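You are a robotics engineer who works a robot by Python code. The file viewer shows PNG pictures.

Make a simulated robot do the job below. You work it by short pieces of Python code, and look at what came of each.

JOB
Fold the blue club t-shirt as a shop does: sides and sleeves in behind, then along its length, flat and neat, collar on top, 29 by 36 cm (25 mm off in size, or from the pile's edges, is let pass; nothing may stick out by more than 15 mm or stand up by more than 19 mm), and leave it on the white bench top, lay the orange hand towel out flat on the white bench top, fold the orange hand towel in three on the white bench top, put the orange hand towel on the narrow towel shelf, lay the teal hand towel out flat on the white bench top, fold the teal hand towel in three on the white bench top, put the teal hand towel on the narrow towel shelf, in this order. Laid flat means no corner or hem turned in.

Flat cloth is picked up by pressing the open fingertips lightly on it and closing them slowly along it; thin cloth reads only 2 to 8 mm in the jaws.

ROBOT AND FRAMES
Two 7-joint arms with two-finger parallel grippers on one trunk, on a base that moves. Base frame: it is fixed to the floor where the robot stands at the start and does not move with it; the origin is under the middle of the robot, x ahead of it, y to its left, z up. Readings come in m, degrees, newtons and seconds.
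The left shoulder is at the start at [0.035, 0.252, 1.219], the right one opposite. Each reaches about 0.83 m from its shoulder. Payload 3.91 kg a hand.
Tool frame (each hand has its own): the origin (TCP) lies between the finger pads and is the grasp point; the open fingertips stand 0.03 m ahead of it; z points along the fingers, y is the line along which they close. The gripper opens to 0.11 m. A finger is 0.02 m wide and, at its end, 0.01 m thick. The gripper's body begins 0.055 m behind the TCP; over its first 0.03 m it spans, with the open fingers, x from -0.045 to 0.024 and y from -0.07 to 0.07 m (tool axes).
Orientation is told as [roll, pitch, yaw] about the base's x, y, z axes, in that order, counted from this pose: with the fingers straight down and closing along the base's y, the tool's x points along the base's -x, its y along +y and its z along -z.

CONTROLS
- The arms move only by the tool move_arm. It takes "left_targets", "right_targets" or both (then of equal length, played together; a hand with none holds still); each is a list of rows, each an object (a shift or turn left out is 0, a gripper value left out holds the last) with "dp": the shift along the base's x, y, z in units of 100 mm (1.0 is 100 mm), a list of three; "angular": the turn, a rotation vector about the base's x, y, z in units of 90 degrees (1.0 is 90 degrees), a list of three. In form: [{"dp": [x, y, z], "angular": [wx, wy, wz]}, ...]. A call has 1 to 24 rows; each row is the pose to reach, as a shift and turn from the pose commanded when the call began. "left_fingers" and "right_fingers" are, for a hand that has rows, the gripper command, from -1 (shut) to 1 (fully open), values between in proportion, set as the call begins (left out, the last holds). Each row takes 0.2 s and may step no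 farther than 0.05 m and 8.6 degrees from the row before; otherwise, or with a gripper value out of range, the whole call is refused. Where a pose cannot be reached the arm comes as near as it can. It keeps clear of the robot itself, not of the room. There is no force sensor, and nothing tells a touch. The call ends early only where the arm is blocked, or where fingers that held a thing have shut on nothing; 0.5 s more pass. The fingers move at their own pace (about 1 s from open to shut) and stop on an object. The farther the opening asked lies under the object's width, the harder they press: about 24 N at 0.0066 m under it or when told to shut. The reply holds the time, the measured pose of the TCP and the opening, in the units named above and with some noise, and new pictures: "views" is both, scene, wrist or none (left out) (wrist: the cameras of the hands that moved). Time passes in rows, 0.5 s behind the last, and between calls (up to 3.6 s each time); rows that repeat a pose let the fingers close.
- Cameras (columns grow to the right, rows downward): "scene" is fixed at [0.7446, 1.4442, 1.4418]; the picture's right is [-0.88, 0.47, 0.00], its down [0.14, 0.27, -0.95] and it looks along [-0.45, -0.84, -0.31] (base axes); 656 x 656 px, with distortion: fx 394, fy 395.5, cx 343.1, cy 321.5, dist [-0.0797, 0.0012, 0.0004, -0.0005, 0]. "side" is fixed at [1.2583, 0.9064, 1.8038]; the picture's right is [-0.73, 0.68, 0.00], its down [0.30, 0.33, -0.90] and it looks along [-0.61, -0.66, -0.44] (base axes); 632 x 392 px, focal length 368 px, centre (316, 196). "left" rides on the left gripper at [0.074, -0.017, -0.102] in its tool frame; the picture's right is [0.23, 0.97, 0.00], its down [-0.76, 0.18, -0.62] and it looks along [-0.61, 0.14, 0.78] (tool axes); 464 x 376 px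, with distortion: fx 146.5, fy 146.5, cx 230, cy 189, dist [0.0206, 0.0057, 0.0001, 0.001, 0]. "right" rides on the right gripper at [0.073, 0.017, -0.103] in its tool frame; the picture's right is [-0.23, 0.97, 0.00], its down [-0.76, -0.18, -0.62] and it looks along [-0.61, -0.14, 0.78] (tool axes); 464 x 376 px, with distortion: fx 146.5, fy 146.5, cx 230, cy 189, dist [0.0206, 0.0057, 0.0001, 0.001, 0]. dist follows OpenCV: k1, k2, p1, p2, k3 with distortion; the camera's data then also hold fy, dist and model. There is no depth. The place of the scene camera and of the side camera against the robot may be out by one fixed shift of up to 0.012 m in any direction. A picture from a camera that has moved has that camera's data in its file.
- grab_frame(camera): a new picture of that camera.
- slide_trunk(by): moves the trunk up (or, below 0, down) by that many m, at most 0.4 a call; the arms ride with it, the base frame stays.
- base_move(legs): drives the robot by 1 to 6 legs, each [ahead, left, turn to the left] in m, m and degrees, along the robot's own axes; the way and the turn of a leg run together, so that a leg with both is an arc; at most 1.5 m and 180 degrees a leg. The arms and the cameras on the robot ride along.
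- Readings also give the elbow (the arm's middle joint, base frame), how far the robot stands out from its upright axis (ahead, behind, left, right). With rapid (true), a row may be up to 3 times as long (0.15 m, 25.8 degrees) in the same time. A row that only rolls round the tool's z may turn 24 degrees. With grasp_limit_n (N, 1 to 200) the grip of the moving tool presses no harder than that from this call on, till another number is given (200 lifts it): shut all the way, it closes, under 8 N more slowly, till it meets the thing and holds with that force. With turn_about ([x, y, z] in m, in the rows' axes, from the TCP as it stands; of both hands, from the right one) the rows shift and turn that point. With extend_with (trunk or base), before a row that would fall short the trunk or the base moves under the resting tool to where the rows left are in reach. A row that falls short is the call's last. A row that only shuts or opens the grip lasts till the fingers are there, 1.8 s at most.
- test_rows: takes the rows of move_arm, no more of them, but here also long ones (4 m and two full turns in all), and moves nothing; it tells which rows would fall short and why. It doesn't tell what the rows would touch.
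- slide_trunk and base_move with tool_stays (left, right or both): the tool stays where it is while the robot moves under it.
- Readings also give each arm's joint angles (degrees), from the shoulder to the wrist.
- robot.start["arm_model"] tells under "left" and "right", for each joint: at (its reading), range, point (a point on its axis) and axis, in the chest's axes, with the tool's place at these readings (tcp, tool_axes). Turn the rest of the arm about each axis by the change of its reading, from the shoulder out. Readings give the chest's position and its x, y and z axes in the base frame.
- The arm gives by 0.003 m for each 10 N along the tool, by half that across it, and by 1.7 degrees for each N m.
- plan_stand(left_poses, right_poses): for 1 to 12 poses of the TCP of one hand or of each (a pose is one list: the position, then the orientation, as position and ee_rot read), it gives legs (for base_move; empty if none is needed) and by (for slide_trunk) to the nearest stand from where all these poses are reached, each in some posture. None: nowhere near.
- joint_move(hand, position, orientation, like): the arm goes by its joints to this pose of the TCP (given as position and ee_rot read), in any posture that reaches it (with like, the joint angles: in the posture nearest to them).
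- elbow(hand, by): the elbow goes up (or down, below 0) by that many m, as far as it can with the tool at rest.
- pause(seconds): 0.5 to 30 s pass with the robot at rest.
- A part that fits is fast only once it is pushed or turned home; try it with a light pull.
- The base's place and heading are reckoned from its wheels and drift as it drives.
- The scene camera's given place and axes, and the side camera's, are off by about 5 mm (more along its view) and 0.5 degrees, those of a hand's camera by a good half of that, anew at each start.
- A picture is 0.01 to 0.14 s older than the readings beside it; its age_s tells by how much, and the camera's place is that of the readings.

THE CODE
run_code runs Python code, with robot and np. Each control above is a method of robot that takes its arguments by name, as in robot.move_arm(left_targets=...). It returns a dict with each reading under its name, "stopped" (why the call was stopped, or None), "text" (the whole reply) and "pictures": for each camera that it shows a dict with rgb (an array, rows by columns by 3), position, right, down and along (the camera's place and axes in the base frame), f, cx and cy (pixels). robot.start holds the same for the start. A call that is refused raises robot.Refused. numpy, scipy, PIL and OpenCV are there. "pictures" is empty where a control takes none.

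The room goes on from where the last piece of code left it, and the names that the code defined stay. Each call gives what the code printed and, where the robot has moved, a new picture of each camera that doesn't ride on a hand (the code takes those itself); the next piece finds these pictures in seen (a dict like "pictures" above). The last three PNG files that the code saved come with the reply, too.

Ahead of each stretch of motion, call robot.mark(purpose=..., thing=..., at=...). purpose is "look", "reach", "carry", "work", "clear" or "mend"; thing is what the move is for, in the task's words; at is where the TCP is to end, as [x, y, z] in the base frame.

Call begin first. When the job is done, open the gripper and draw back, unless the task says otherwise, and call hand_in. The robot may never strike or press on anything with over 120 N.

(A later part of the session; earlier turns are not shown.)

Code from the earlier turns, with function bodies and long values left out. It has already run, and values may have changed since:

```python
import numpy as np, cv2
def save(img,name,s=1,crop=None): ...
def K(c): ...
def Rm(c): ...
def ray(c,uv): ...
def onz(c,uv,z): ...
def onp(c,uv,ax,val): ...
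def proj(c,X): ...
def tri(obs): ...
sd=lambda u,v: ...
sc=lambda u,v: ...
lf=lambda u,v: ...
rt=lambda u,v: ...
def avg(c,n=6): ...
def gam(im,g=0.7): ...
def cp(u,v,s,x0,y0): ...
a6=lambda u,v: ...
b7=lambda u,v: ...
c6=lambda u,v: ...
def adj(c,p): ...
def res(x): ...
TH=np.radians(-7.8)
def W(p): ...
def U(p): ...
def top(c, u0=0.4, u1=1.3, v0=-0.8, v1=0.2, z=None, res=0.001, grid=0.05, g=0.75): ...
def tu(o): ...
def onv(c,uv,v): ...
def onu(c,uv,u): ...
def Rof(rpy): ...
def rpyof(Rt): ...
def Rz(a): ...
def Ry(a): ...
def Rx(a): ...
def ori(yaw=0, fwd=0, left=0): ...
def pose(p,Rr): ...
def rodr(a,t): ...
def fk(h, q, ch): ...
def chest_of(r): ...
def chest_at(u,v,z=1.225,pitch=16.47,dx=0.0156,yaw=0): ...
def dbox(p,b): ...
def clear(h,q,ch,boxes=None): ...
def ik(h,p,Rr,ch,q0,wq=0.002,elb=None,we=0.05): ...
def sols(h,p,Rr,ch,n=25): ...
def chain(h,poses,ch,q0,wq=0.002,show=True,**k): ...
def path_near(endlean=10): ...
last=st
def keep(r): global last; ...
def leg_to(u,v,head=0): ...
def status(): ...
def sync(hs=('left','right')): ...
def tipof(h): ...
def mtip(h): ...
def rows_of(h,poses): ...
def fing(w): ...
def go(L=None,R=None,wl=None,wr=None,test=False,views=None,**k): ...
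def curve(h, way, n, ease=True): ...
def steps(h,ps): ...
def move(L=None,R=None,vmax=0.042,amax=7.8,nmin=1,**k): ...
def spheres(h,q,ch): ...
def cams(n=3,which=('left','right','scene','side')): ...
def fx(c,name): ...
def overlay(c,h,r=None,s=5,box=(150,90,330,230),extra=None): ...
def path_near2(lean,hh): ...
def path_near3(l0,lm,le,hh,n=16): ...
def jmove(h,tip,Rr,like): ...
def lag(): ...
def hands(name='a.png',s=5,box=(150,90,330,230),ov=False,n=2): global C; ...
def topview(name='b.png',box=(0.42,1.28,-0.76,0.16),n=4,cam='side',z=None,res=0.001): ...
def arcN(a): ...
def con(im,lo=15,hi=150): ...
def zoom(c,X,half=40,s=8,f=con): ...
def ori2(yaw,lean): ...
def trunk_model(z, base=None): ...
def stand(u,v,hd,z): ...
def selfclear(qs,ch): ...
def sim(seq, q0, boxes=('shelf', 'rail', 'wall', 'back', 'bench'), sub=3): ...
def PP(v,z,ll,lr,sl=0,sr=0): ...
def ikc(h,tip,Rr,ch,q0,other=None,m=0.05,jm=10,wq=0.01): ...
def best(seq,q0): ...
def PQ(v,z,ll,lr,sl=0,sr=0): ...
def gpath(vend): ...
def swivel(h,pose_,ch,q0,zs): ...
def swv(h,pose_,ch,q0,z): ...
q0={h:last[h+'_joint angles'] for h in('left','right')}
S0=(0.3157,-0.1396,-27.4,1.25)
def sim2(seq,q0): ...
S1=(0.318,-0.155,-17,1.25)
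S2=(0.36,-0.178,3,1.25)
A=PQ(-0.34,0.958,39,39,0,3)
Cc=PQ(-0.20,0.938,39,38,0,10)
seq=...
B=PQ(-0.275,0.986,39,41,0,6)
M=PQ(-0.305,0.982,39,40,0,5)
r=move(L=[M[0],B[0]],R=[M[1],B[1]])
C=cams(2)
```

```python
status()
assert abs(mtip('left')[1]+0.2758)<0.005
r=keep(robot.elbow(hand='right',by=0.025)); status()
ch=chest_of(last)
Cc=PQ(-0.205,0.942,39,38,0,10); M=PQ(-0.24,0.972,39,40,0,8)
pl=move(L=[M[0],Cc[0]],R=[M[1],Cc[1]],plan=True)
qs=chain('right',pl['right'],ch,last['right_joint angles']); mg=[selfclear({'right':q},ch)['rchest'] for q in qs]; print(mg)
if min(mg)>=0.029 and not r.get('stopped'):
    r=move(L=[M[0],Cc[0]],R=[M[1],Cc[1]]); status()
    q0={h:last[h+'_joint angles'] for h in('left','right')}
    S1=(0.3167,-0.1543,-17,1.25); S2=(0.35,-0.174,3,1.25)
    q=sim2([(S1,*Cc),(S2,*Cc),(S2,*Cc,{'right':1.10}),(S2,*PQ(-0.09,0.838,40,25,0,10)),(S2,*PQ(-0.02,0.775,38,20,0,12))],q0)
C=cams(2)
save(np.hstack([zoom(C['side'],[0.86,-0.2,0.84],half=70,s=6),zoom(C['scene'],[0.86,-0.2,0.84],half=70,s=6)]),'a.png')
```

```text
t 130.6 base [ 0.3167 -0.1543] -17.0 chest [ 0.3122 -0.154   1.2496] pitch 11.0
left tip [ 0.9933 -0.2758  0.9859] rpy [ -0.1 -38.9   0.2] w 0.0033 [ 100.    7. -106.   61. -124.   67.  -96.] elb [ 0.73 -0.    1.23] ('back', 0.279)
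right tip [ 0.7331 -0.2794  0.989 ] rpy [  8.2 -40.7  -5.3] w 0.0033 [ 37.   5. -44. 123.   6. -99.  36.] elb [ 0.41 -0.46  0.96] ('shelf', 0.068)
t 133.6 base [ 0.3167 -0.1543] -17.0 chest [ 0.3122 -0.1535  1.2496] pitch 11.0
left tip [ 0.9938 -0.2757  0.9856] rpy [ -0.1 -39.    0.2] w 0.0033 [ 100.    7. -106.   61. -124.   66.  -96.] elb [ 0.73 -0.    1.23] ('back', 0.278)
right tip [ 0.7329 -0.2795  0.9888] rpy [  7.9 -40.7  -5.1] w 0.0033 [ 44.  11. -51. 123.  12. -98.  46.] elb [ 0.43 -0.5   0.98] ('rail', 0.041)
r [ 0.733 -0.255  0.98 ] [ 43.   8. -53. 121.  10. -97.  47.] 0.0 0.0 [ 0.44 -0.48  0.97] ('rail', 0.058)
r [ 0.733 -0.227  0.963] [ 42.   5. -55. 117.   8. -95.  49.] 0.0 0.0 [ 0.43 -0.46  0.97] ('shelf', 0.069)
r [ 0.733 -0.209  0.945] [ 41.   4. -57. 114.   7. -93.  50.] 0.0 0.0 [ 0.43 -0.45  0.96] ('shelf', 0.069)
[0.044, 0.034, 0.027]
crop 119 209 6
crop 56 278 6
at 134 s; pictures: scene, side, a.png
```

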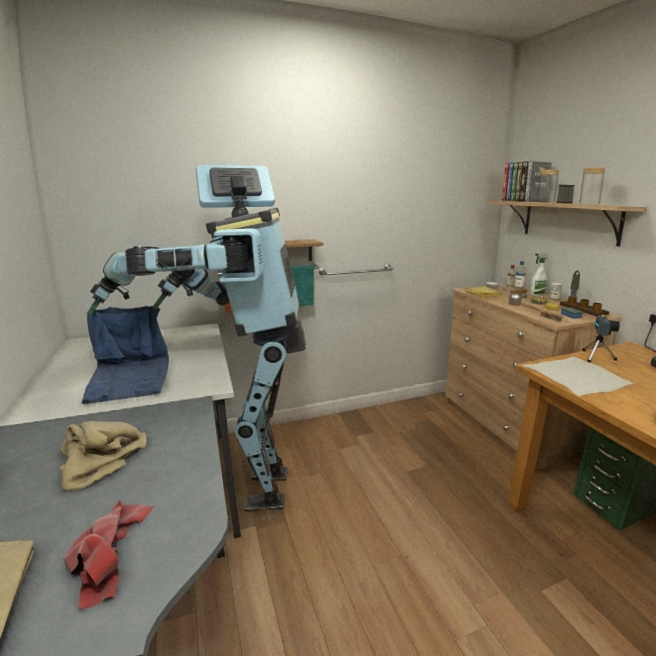

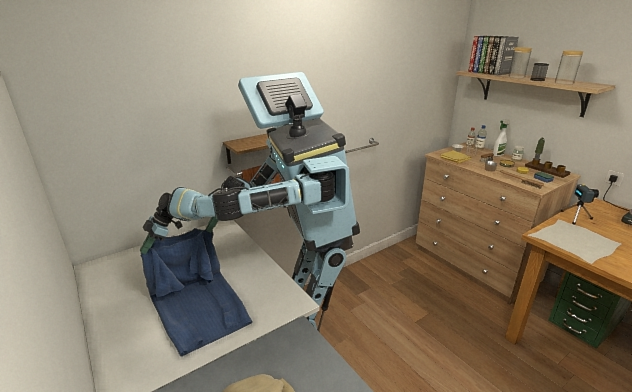

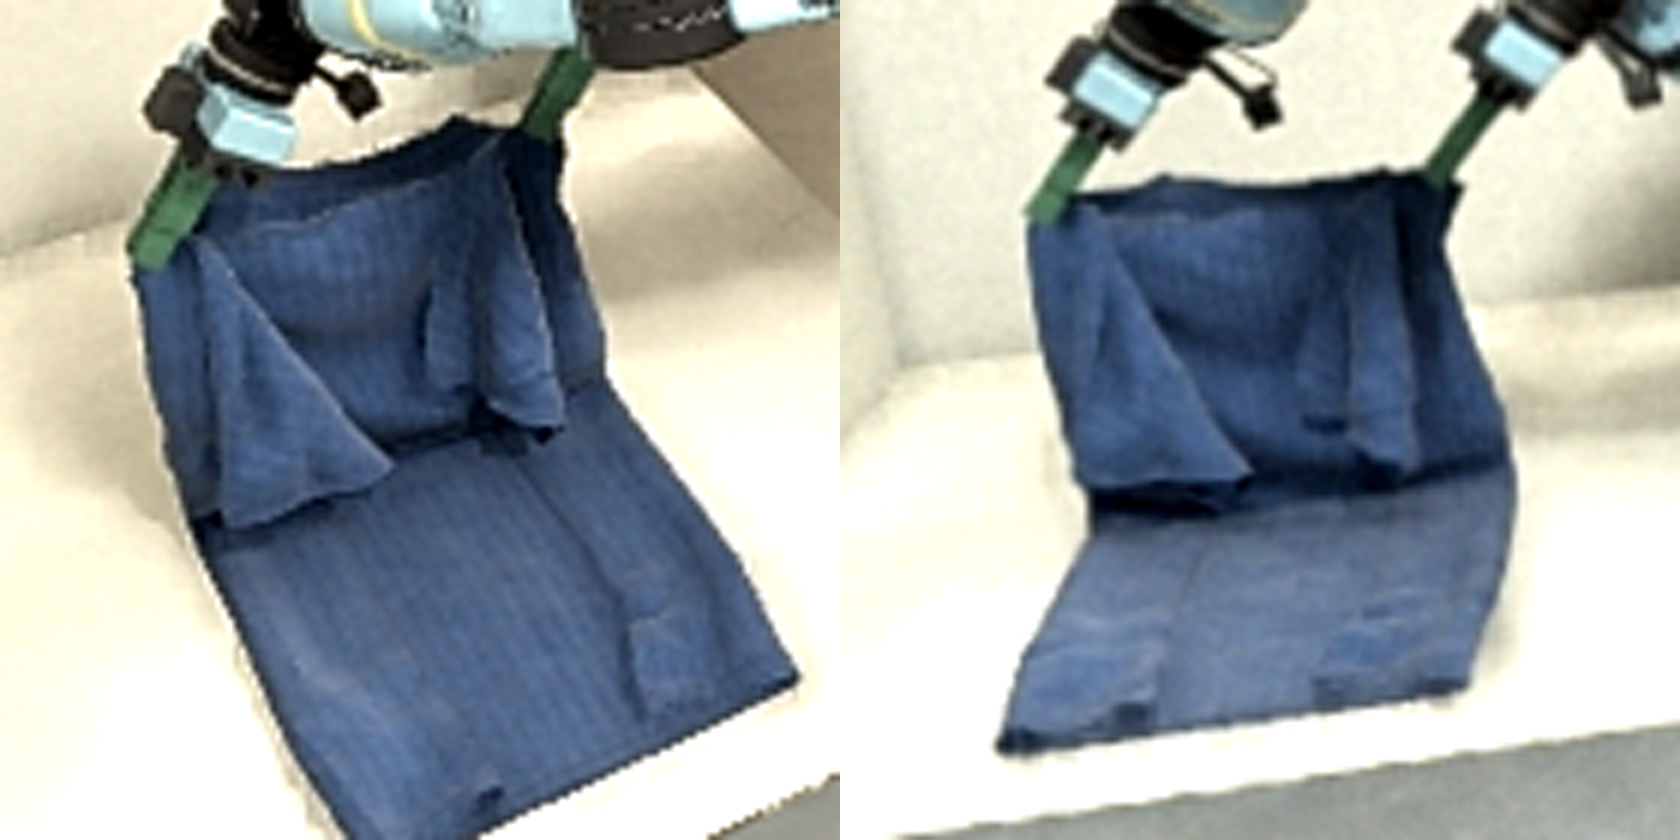

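```python
ch=chest_of(last)
Cc=PQ(-0.222,0.918,39,38,0,9); M=PQ(-0.255,0.952,39,40,0,8)
pl=move(L=[M[0],Cc[0]],R=[M[1],Cc[1]],plan=True)
qs=chain('right',pl['right'],ch,last['right_joint angles']); mg=[selfclear({'right':q},ch)['rchest'] for q in qs]; print(mg)
if min(mg)>=0.028:
    r=move(L=[M[0],Cc[0]],R=[M[1],Cc[1]]); status()
    q0={h:last[h+'_joint angles'] for h in('left','right')}
    S1=(0.3167,-0.1543,-17,1.25); S2=(0.35,-0.174,3,1.25)
    q=sim2([(S1,*Cc),(S2,*Cc),(S2,*Cc,{'right':1.10}),(S2,*PQ(-0.09,0.82,40,25,0,10)),(S2,*PQ(-0.02,0.775,38,20,0,12))],q0)
C=cams(2)
save(np.hstack([zoom(C['side'],[0.86,-0.2,0.82],half=70,s=6),zoom(C['scene'],[0.86,-0.2,0.82],half=70,s=6)]),'a.png')
```

```text
r [ 0.733 -0.266  0.966] [ 42.  11. -53. 121.  10. -94.  47.] 0.0 0.0 [ 0.42 -0.49  0.97] ('rail', 0.047)
r [ 0.733 -0.246  0.939] [ 40.   9. -55. 117.   8. -91.  48.] 0.0 0.0 [ 0.42 -0.48  0.96] ('rail', 0.06)
r [ 0.733 -0.226  0.921] [ 39.   7. -57. 114.   7. -89.  49.] 0.0 0.0 [ 0.42 -0.46  0.96] ('shelf', 0.069)
[0.051, 0.043, 0.035]
t 136.1 base [ 0.3167 -0.1543] -17.0 chest [ 0.3123 -0.1537  1.2496] pitch 11.0
left tip [ 0.9931 -0.223   0.9169] rpy [ -0.1 -38.8   0.2] w 0.0033 [  95.   14. -109.   67. -130.   61.  -90.] elb [0.73 0.04 1.2 ] ('back', 0.279)
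right tip [ 0.7336 -0.2273  0.9203] rpy [ 11.6 -37.5  -7.2] w 0.0033 [ 38.   7. -56. 114.   7. -89.  49.] elb [ 0.41 -0.46  0.96] ('shelf', 0.069)
(0.317, -0.154, -17, 1.25) [ 0.993 -0.222  0.918] {'rchest': 0.034}
       l [  95   15 -109   69 -131   62  -90] e0.000 [0.74 0.04 1.2 ] r [ 38   7 -56 114   6 -90  49] e0.000 [ 0.42 -0.46  0.96]
(0.35, -0.174, 3, 1.25) [ 0.993 -0.222  0.918] {'lchest': 0.035}
       l [  92  -10 -108   51 -127   56 -103] e0.000 [0.68 0.01 1.18] r [  27   18  -51  132   -4 -100   60] e0.000 [ 0.49 -0.5   0.94]
(0.35, -0.174, 3, 1.25) [ 0.993 -0.222  0.918] {'rshelf': 0.012, 'lchest': 0.035}
       l [  92  -10 -108   51 -127   56 -103] e0.000 [0.68 0.01 1.18] r [ 73  31 -96 132  19 -93 106] e0.000 [ 0.65 -0.56  1.1 ]
(0.35, -0.174, 3, 1.25) [ 0.993 -0.09   0.82 ] {'rshelf': 0.032}
       l [  85    7 -113   60 -140   45  -96] e0.000 [0.67 0.11 1.14] r [ 66   9 -95 101  28 -81 102] e0.000 [ 0.65 -0.44  1.05]
(0.35, -0.174, 3, 1.25) [ 0.993 -0.02   0.775] {'rchest': 0.031}
       l [  82   12 -115   56 -138   37 -100] e0.000 [0.66 0.14 1.12] r [ 63  -2 -94  81  31 -72  97] e0.000 [ 0.64 -0.37  1.04]
crop 120 212 6
crop 56 282 6
at 137 s; pictures: scene, side, a.png
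```

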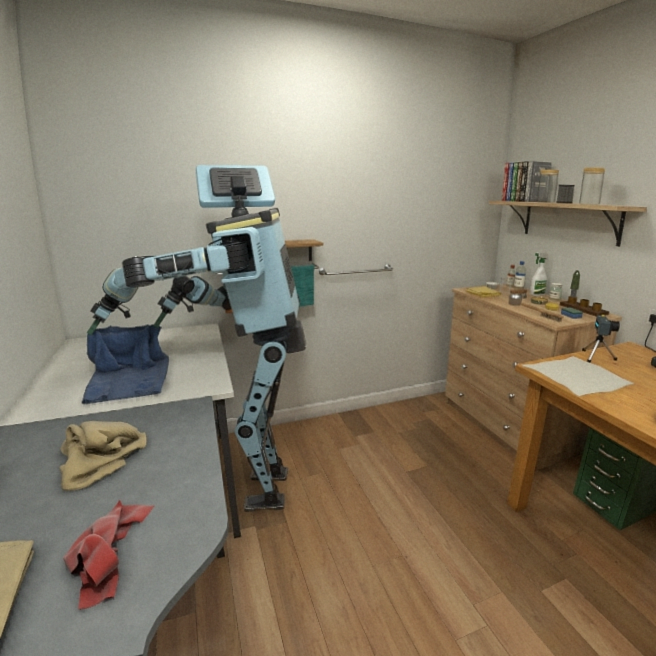

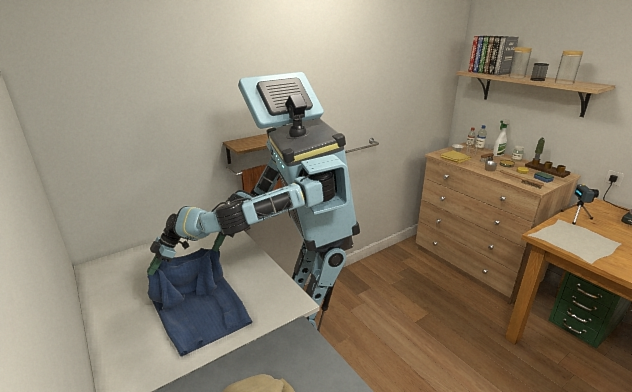

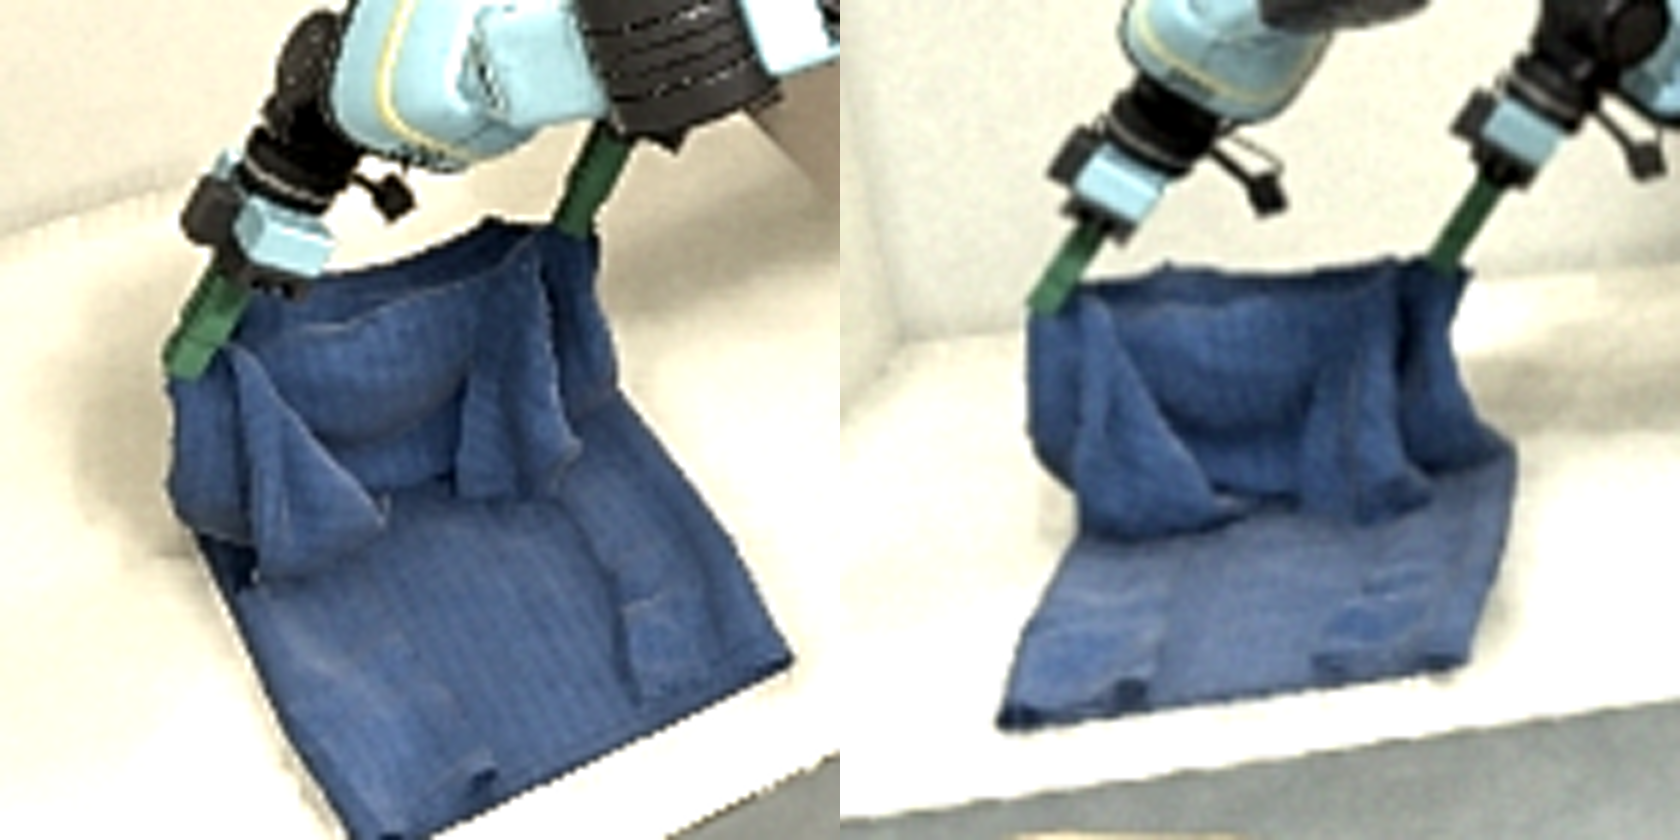

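```python
r=keep(robot.base_move(legs=[leg_to(0.35,-0.175,3)],tool_stays='both')); sync(); status()
q0={h:last[h+'_joint angles'] for h in('left','right')}
x,y,hd=last['robot x, y, heading']; S2=(*U([x,y,0])[:2],hd-np.degrees(TH),1.25)
D=PQ(-0.18,0.888,39,35,0,9)
q=sim2([(S2,*Cc),(S2,*D),(S2,*D,{'right':1.10}),(S2,*PQ(-0.09,0.82,40,25,0,10)),(S2,*PQ(-0.02,0.775,38,20,0,12))],q0)
```

```text
t 140.4 base [ 0.35   -0.1751] 2.9 chest [ 0.345  -0.1743  1.2499] pitch 11.0
left tip [ 0.9934 -0.2215  0.9171] rpy [ -0.2 -39.    0.2] w 0.0033 [  91.  -10. -108.   49. -127.   55. -104.] elb [0.67 0.01 1.18] ('back', 0.279)
right tip [ 0.7334 -0.2266  0.9208] rpy [ 11.6 -37.5  -6.9] w 0.0033 [ 27.  18. -51. 132.  -3. -99.  60.] elb [ 0.49 -0.5   0.94] ('rail', 0.043)
(np.float64(0.35), np.float64(-0.175), np.float64(2.9), 1.25) [ 0.993 -0.222  0.918] {'lchest': 0.035}
       l [  92   -9 -108   51 -127   56 -103] e0.000 [0.68 0.01 1.19] r [  27   18  -52  132   -4 -100   60] e0.000 [ 0.49 -0.5   0.94]
(np.float64(0.35), np.float64(-0.175), np.float64(2.9), 1.25) [ 0.993 -0.18   0.888] {}
       l [  91   -3 -110   57 -131   53 -100] e0.000 [0.68 0.05 1.17] r [ 28  12 -55 123  -5 -98  61] e0.000 [ 0.49 -0.47  0.93]
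(np.float64(0.35), np.float64(-0.175), np.float64(2.9), 1.25) [ 0.993 -0.18   0.888] {'rshelf': 0.028}
       l [  91   -3 -110   57 -131   53 -100] e0.000 [0.68 0.05 1.17] r [  75   23 -100  123   23  -90  110] e0.000 [ 0.67 -0.51  1.1 ]
(np.float64(0.35), np.float64(-0.175), np.float64(2.9), 1.25) [ 0.993 -0.09   0.82 ] {}
       l [  85    7 -114   60 -139   45  -95] e0.000 [0.67 0.11 1.14] r [ 70   9 -99 101  30 -80 105] e0.000 [ 0.66 -0.43  1.07]
(np.float64(0.35), np.float64(-0.175), np.float64(2.9), 1.25) [ 0.993 -0.02   0.775] {'rchest': 0.033}
       l [  82   13 -116   57 -138   36  -99] e0.000 [0.66 0.14 1.12] r [ 66  -3 -98  81  33 -70 100] e0.000 [ 0.65 -0.37  1.05]
at 141 s; pictures: scene, side
```

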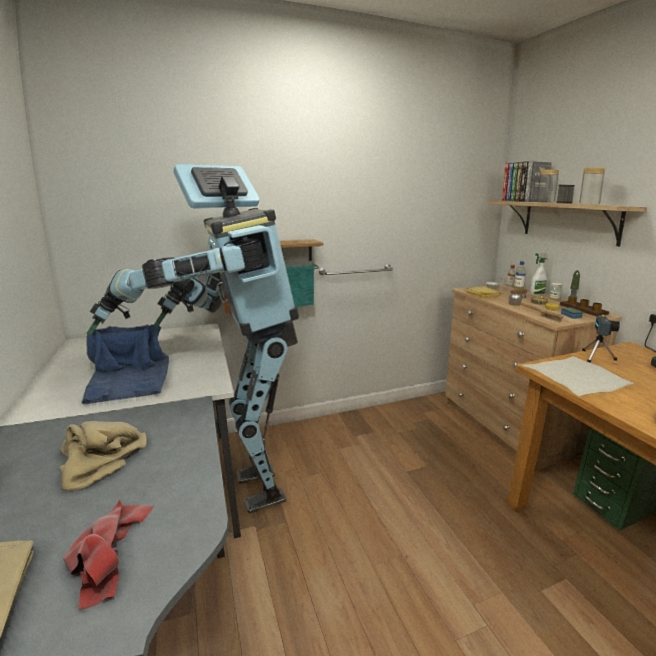

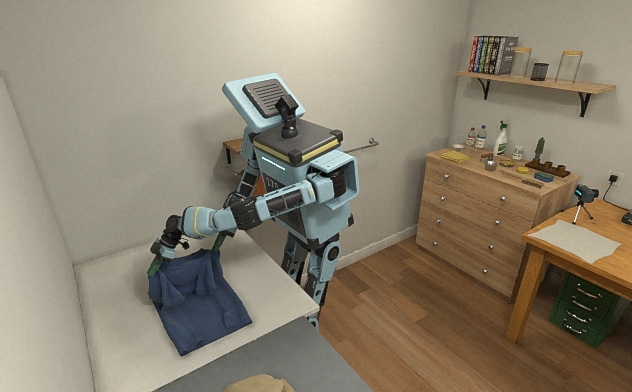

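```python
ch=chest_of(last)
D=PQ(-0.17,0.882,39,34,0,9)
pl=move(L=[D[0]],R=[D[1]],plan=True)
qs=chain('right',pl['right'],ch,last['right_joint angles']); mg=[selfclear({'right':q},ch)['rchest'] for q in qs]; print(mg)
assert min(mg)>=0.03
r=move(L=[D[0]],R=[D[1]]); status()
assert not r.get('stopped')
r=keep(robot.elbow(hand='right',by=0.17)); status()
assert not r.get('stopped')
E=PQ(-0.06,0.805,39,23,0,10)
pl=move(L=[E[0]],R=[E[1]],plan=True,vmax=0.035)
qs=chain('right',pl['right'],chest_of(last),last['right_joint angles']); mg=[selfclear({'right':q},ch)['rchest'] for q in qs]; print(mg)
assert min(mg)>=0.03
r=move(L=[E[0]],R=[E[1]],vmax=0.035); status()
C=cams(3)
save(np.hstack([zoom(C['side'],[0.86,-0.12,0.78],half=70,s=6),zoom(C['scene'],[0.86,-0.12,0.78],half=70,s=6)]),'a.png')
save(np.hstack([gam(C['left']['rgb']),gam(C['right']['rgb'])]),'b.png',2)
save(top(C['side'],0.6,1.1,-0.4,0.16,z=0.75,res=0.0006),'c.png')
```

```text
r [ 0.733 -0.2    0.903] [ 28.  15. -53. 126.  -4. -98.  61.] 0.0 0.0 [ 0.49 -0.48  0.94] ('shelf', 0.045)
r [ 0.733 -0.174  0.885] [ 28.  11. -55. 121.  -5. -97.  62.] 0.0 0.0 [ 0.5  -0.46  0.93] ('shelf', 0.045)
[0.051, 0.045]
t 141.8 base [ 0.35   -0.1752] 2.8 chest [ 0.3449 -0.1748  1.25  ] pitch 11.0
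left tip [ 0.9927 -0.1705  0.8824] rpy [ -0.3 -39.    0.2] w 0.0033 [  90.   -2. -110.   56. -130.   52. -100.] elb [0.68 0.05 1.17] ('back', 0.28)
right tip [ 0.7332 -0.1744  0.8852] rpy [ 10.7 -33.6  -6. ] w 0.0033 [ 28.  11. -54. 121.  -5. -97.  61.] elb [ 0.49 -0.46  0.93] ('shelf', 0.045)
t 144.2 base [ 0.35   -0.1752] 2.9 chest [ 0.3454 -0.1747  1.2496] pitch 11.1
left tip [ 0.9928 -0.1704  0.8817] rpy [ -0.2 -38.9   0.2] w 0.0033 [  90.   -2. -110.   56. -131.   52. -100.] elb [0.68 0.05 1.17] ('back', 0.28)
right tip [ 0.7326 -0.1745  0.8843] rpy [ 10.6 -33.4  -5.6] w 0.0033 [  75.   22. -100.  121.   24.  -89.  110.] elb [ 0.67 -0.5   1.1 ] ('shelf', 0.037)
r [ 0.733 -0.156  0.873] [  74.   19. -100.  117.   25.  -87.  109.] 0.0 0.0 [ 0.67 -0.49  1.09] ('shelf', 0.043)
r [ 0.733 -0.132  0.856] [ 72.  15. -99. 111.  27. -85. 108.] 0.0 0.0 [ 0.67 -0.47  1.08] ('shelf', 0.045)
r [ 0.733 -0.106  0.837] [ 71.  11. -99. 105.  29. -82. 107.] 0.0 0.0 [ 0.66 -0.44  1.07] ('shelf', 0.045)
r [ 0.733 -0.082  0.82 ] [ 70.   7. -98.  98.  31. -79. 105.] 0.0 0.0 [ 0.66 -0.42  1.07] ('shelf', 0.045)
r [ 0.733 -0.064  0.808] [ 69.   4. -98.  93.  32. -77. 103.] 0.0 0.0 [ 0.66 -0.4   1.06] ('shelf', 0.045)
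[0.092, 0.082, 0.071, 0.06, 0.052]
t 146.2 base [ 0.35   -0.1752] 2.9 chest [ 0.3446 -0.175   1.2504] pitch 10.9
left tip [ 0.9931 -0.0602  0.805 ] rpy [  0.2 -38.9  -0.1] w 0.0033 [  84.    9. -115.   58. -138.   41.  -98.] elb [0.66 0.12 1.14] ('back', 0.279)
right tip [ 0.7333 -0.0644  0.8076] rpy [ 10.7 -22.7  -4.3] w 0.0033 [ 68.   4. -98.  92.  32. -77. 103.] elb [ 0.66 -0.4   1.06] ('shelf', 0.045)
crop 128 231 6
crop 55 299 6
at 147 s; pictures: scene, side, a.png, b.png, c.png
```

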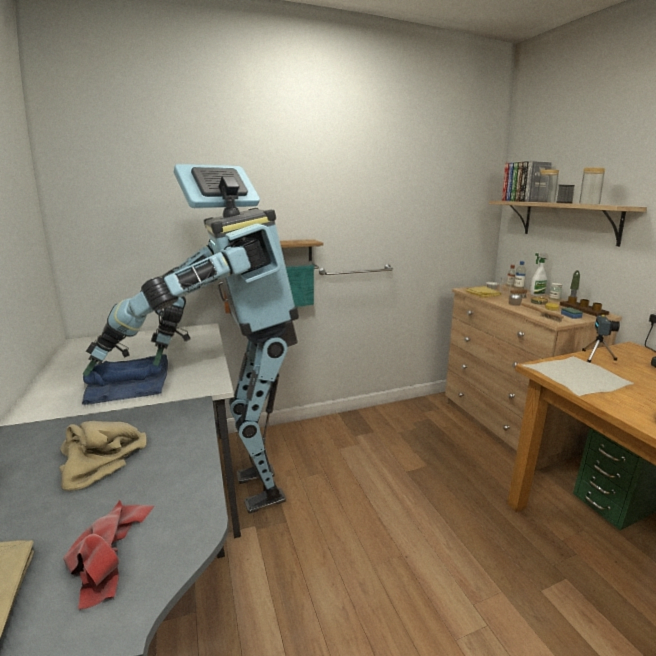

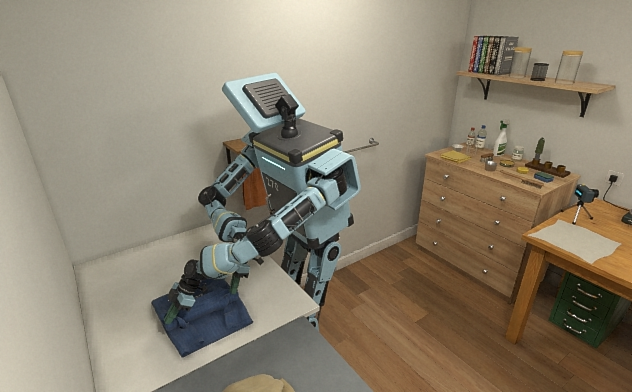

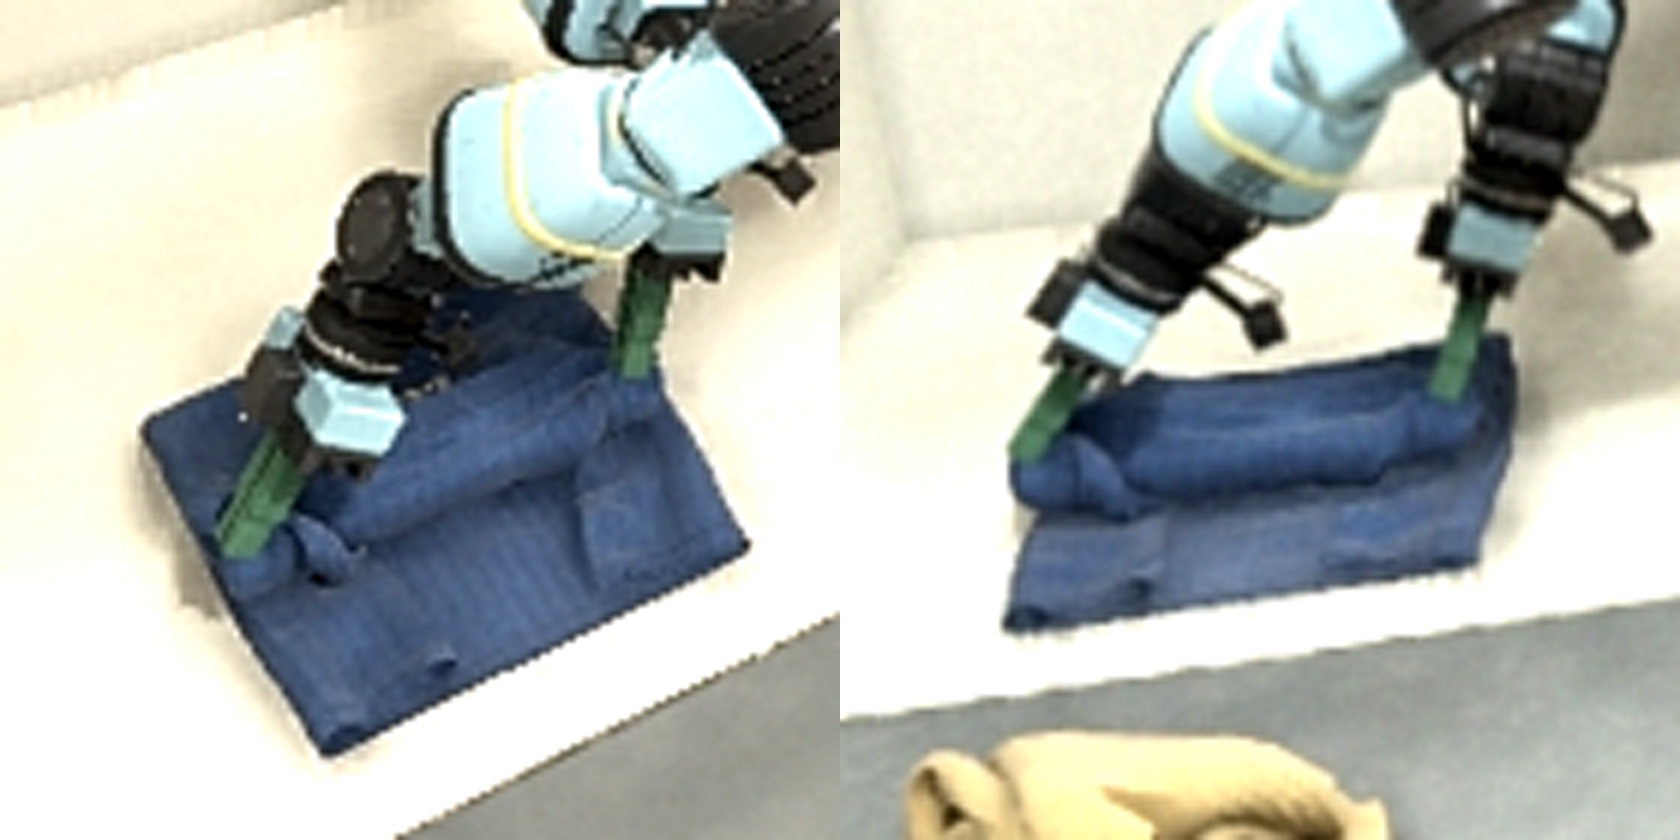

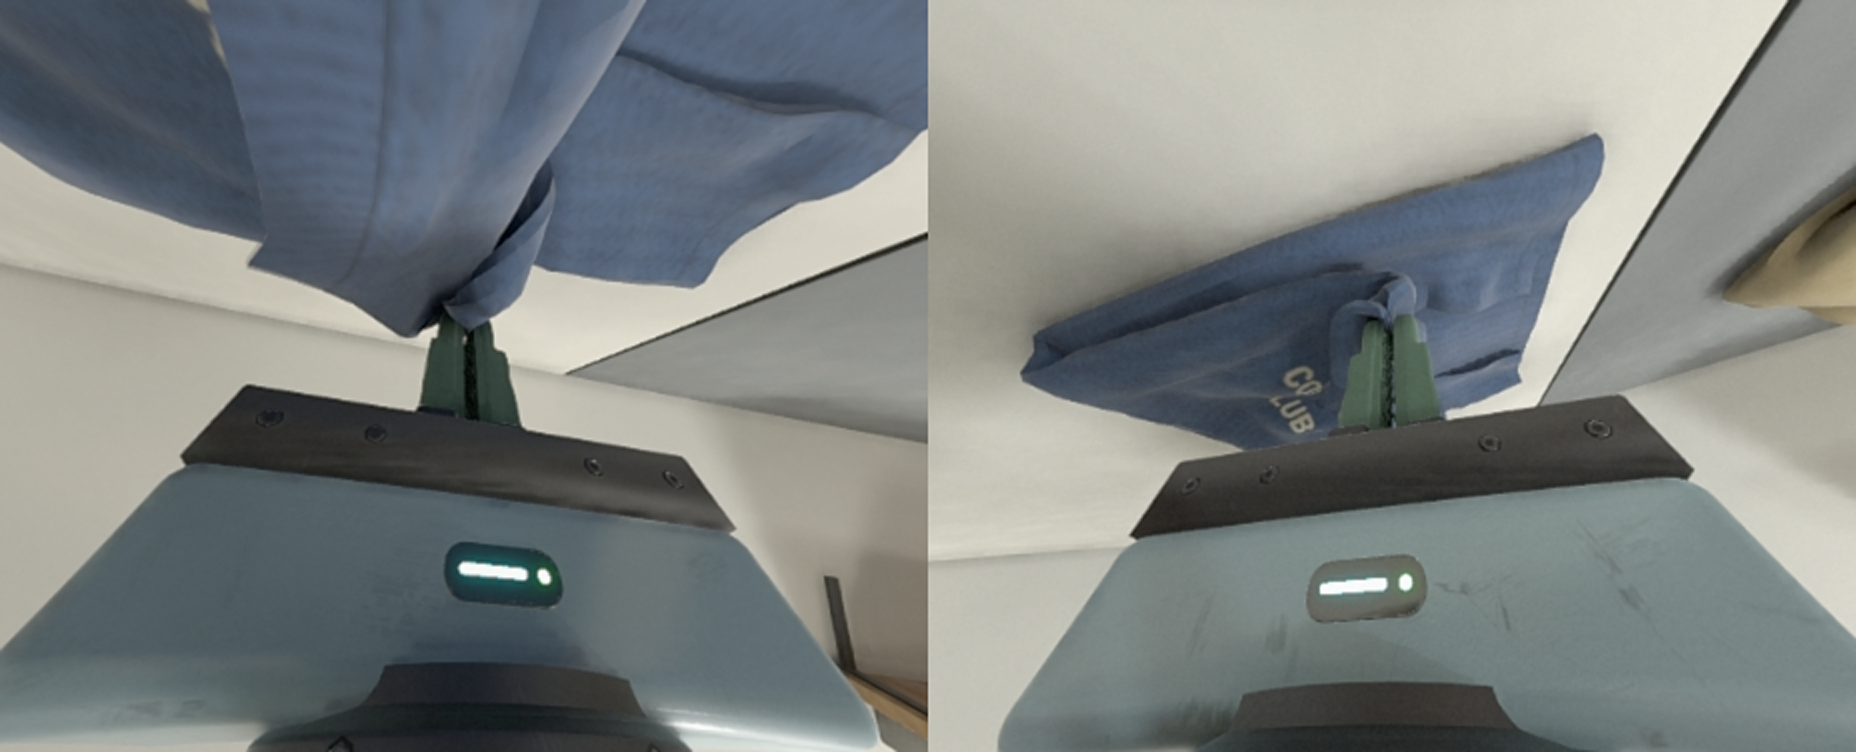

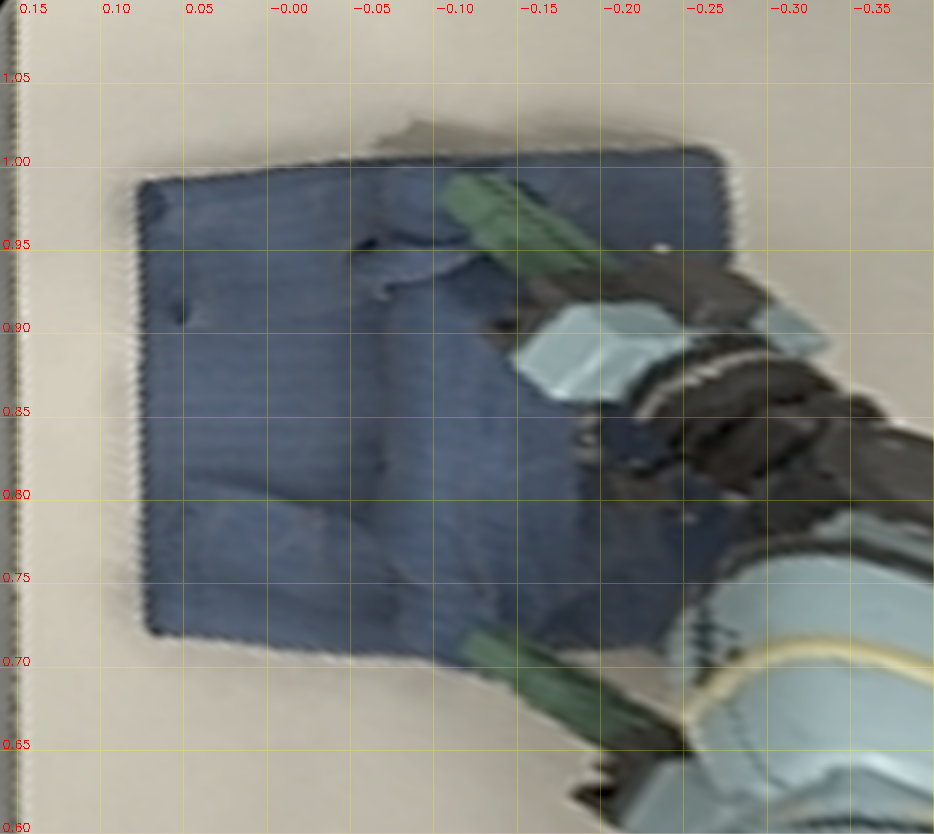

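```python
save(gam(C['right']['rgb']),'a.png',5,(20,50,360,240))
save(np.hstack([zoom(C['side'],[1.0,-0.2,0.76],half=30,s=14),zoom(C['scene'],[0.72,-0.2,0.76],half=30,s=14)]),'b.png')
```

```text
crop 127 278 14
crop 133 331 14
at 147 s; pictures: a.png, b.png
```

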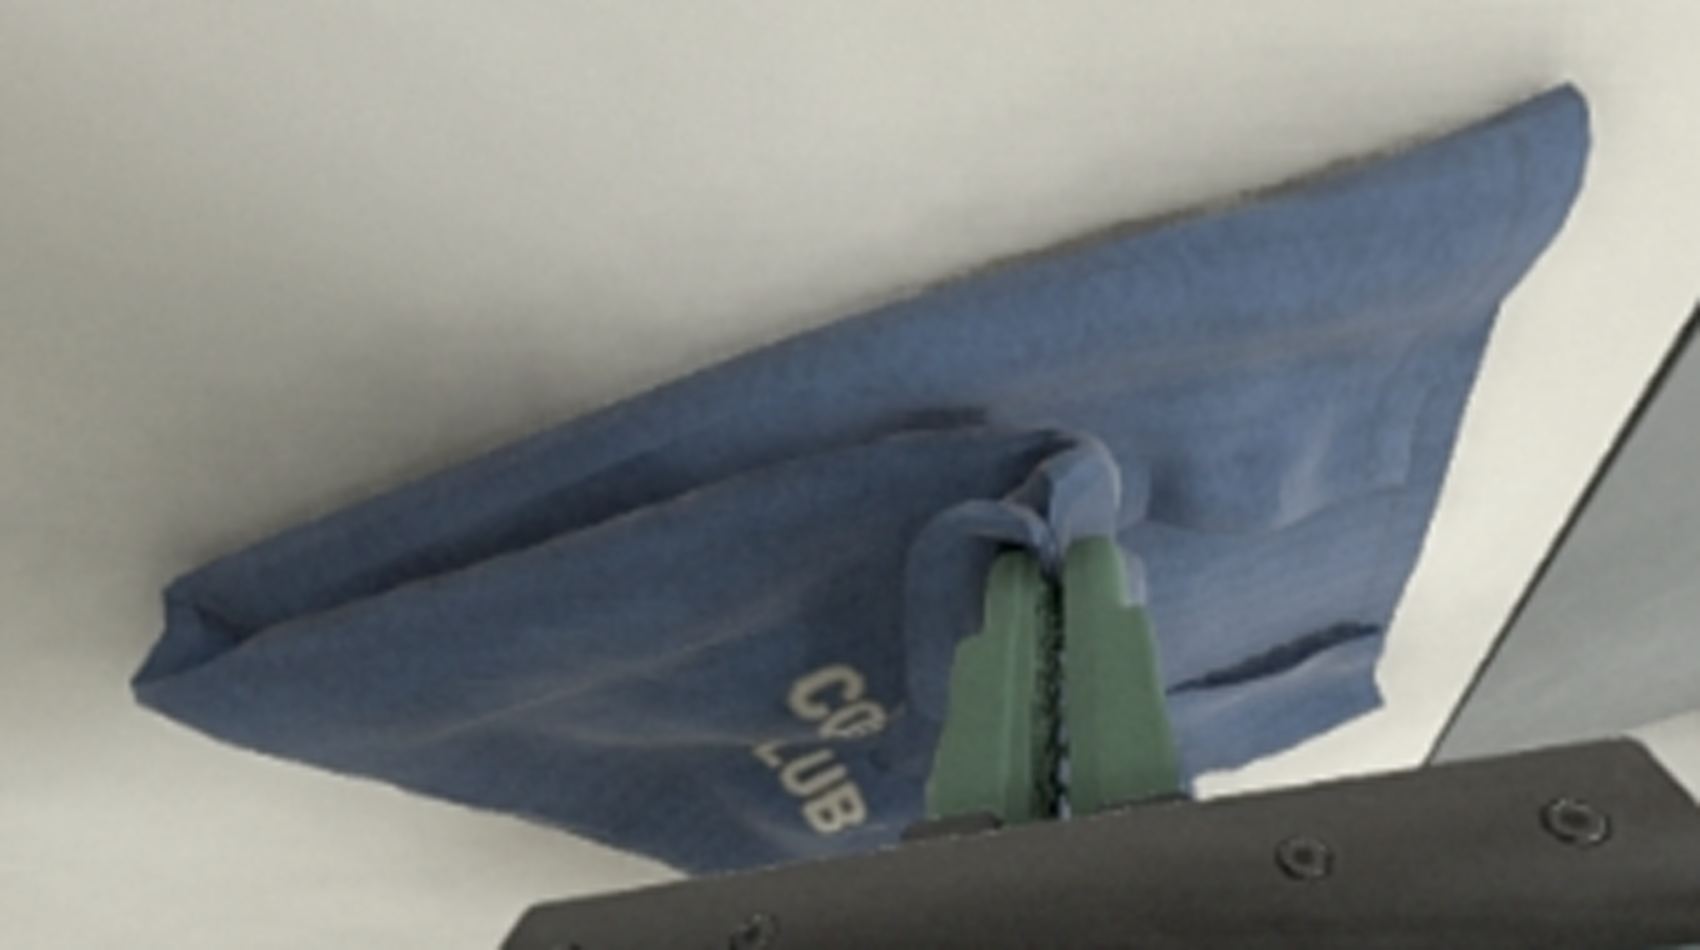

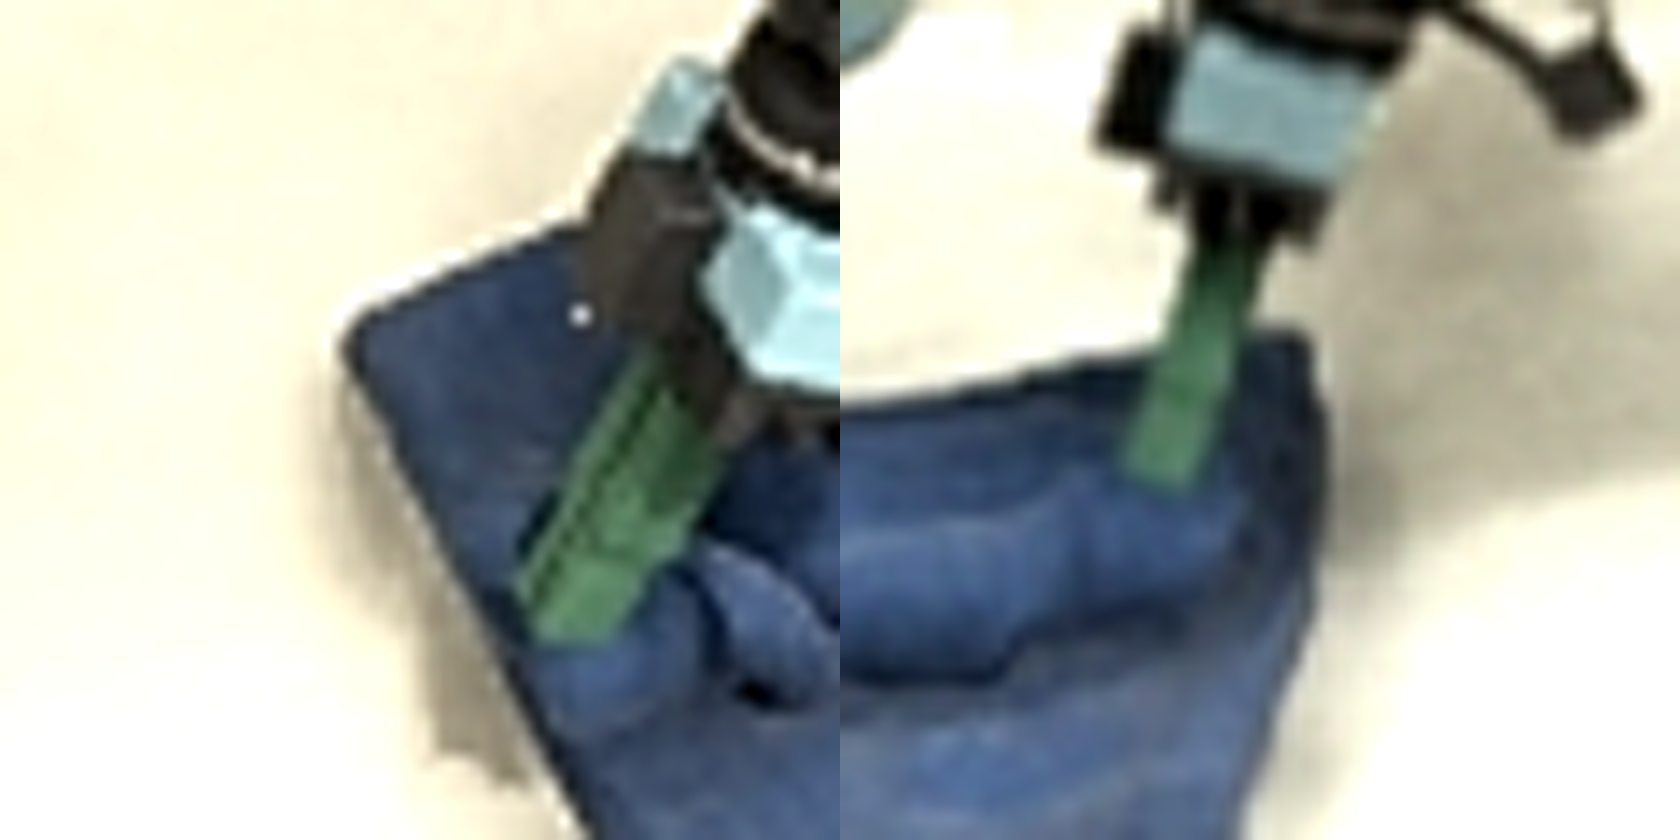

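```python
print('near top',tu([(C['right'],cp(135,683,5,20,50)),(C['scene'],cp(1303-840,338,14,133,331))]))
for z in(0.74,0.75,0.76): print(z,'near bottom',U(onz(C['right'],cp(168,590,5,20,50),z)),'hem',U(onz(C['right'],cp(1572,85,5,20,50),z)),'far fold',U(onz(C['side'],cp(345,335,14,127,278),z)),'fold silhouette',U(onz(C['right'],cp(400,780,5,20,50),z)),U(onz(C['right'],cp(680,870,5,20,50),z)))
print('scene fold',[U(onz(C['scene'],cp(x-840,y,14,133,331),0.76)) for x,y in((1290,335),(1050,365),(850,405))])
print('side fold',[U(onz(C['side'],cp(x,y,14,127,278),0.76)) for x,y in((370,305),(560,222))])
```

```text
near top (array([ 0.7132, -0.2644,  0.7652]), [0.002, 0.002])
0.74 near bottom [ 0.7091 -0.2612  0.74  ] hem [0.7177 0.0726 0.74  ] far fold [ 1.0087 -0.28    0.74  ] fold silhouette [ 0.797  -0.3002  0.74  ] [ 0.9297 -0.2923  0.74  ]
0.75 near bottom [ 0.7032 -0.249   0.75  ] hem [0.7112 0.0641 0.75  ] far fold [ 1.0097 -0.2674  0.75  ] fold silhouette [ 0.7857 -0.2856  0.75  ] [ 0.9102 -0.2782  0.75  ]
0.76 near bottom [ 0.6973 -0.2368  0.76  ] hem [0.7048 0.0555 0.76  ] far fold [ 1.0108 -0.2547  0.76  ] fold silhouette [ 0.7743 -0.271   0.76  ] [ 0.8906 -0.2641  0.76  ]
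scene fold [array([ 0.7204, -0.2865,  0.76  ]), array([ 0.7938, -0.285 ,  0.76  ]), array([ 0.8525, -0.2704,  0.76  ])]
side fold [array([ 1.0018, -0.2636,  0.76  ]), array([ 0.9467, -0.2683,  0.76  ])]
at 147 s; pictures: none, as the robot has not moved
```

```python
E=PQ(-0.032,0.772,38,20,0,11)
pl=move(L=[E[0]],R=[E[1]],plan=True,vmax=0.02)
qs=chain('right',pl['right'],chest_of(last),last['right_joint angles']); mg=[selfclear({'right':q},ch)['rchest'] for q in qs]; print(mg)
assert min(mg)>=0.03
r=move(L=[E[0]],R=[E[1]],vmax=0.02); status()
C=cams(3)
save(np.hstack([zoom(C['side'],[0.86,-0.12,0.78],half=70,s=6),zoom(C['scene'],[0.86,-0.12,0.78],half=70,s=6)]),'a.png')
save(np.hstack([gam(C['left']['rgb']),gam(C['right']['rgb'])]),'b.png',2)
save(top(C['side'],0.6,1.1,-0.4,0.16,z=0.75,res=0.0006),'c.png')
```

```text
r [ 0.733 -0.055  0.798] [ 68.   2. -98.  89.  33. -75. 102.] 0.0 0.0 [ 0.65 -0.39  1.06] ('shelf', 0.045)
r [ 0.733 -0.045  0.785] [ 67.   0. -98.  85.  33. -72. 101.] 0.0 0.0 [ 0.65 -0.38  1.06] ('shelf', 0.045)
r [ 0.733 -0.036  0.775] [ 66.  -1. -98.  82.  34. -70. 100.] 0.0 0.0 [ 0.64 -0.37  1.05] ('shelf', 0.045)
[0.047, 0.041, 0.037]
t 148.0 base [ 0.35   -0.1752] 2.9 chest [ 0.3445 -0.175   1.2504] pitch 10.9
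left tip [ 0.9929 -0.0329  0.7721] rpy [  0.1 -38.3  -0.2] w 0.0033 [  81.   10. -116.   53. -138.   36. -100.] elb [0.66 0.12 1.12] ('back', 0.278)
right tip [ 0.7333 -0.0365  0.7752] rpy [ 11.7 -19.8  -3.8] w 0.0033 [ 65.  -1. -98.  82.  33. -71. 100.] elb [ 0.64 -0.38  1.05] ('shelf', 0.045)
crop 128 231 6
crop 55 299 6
at 149 s; pictures: scene, side, a.png, b.png, c.png
```

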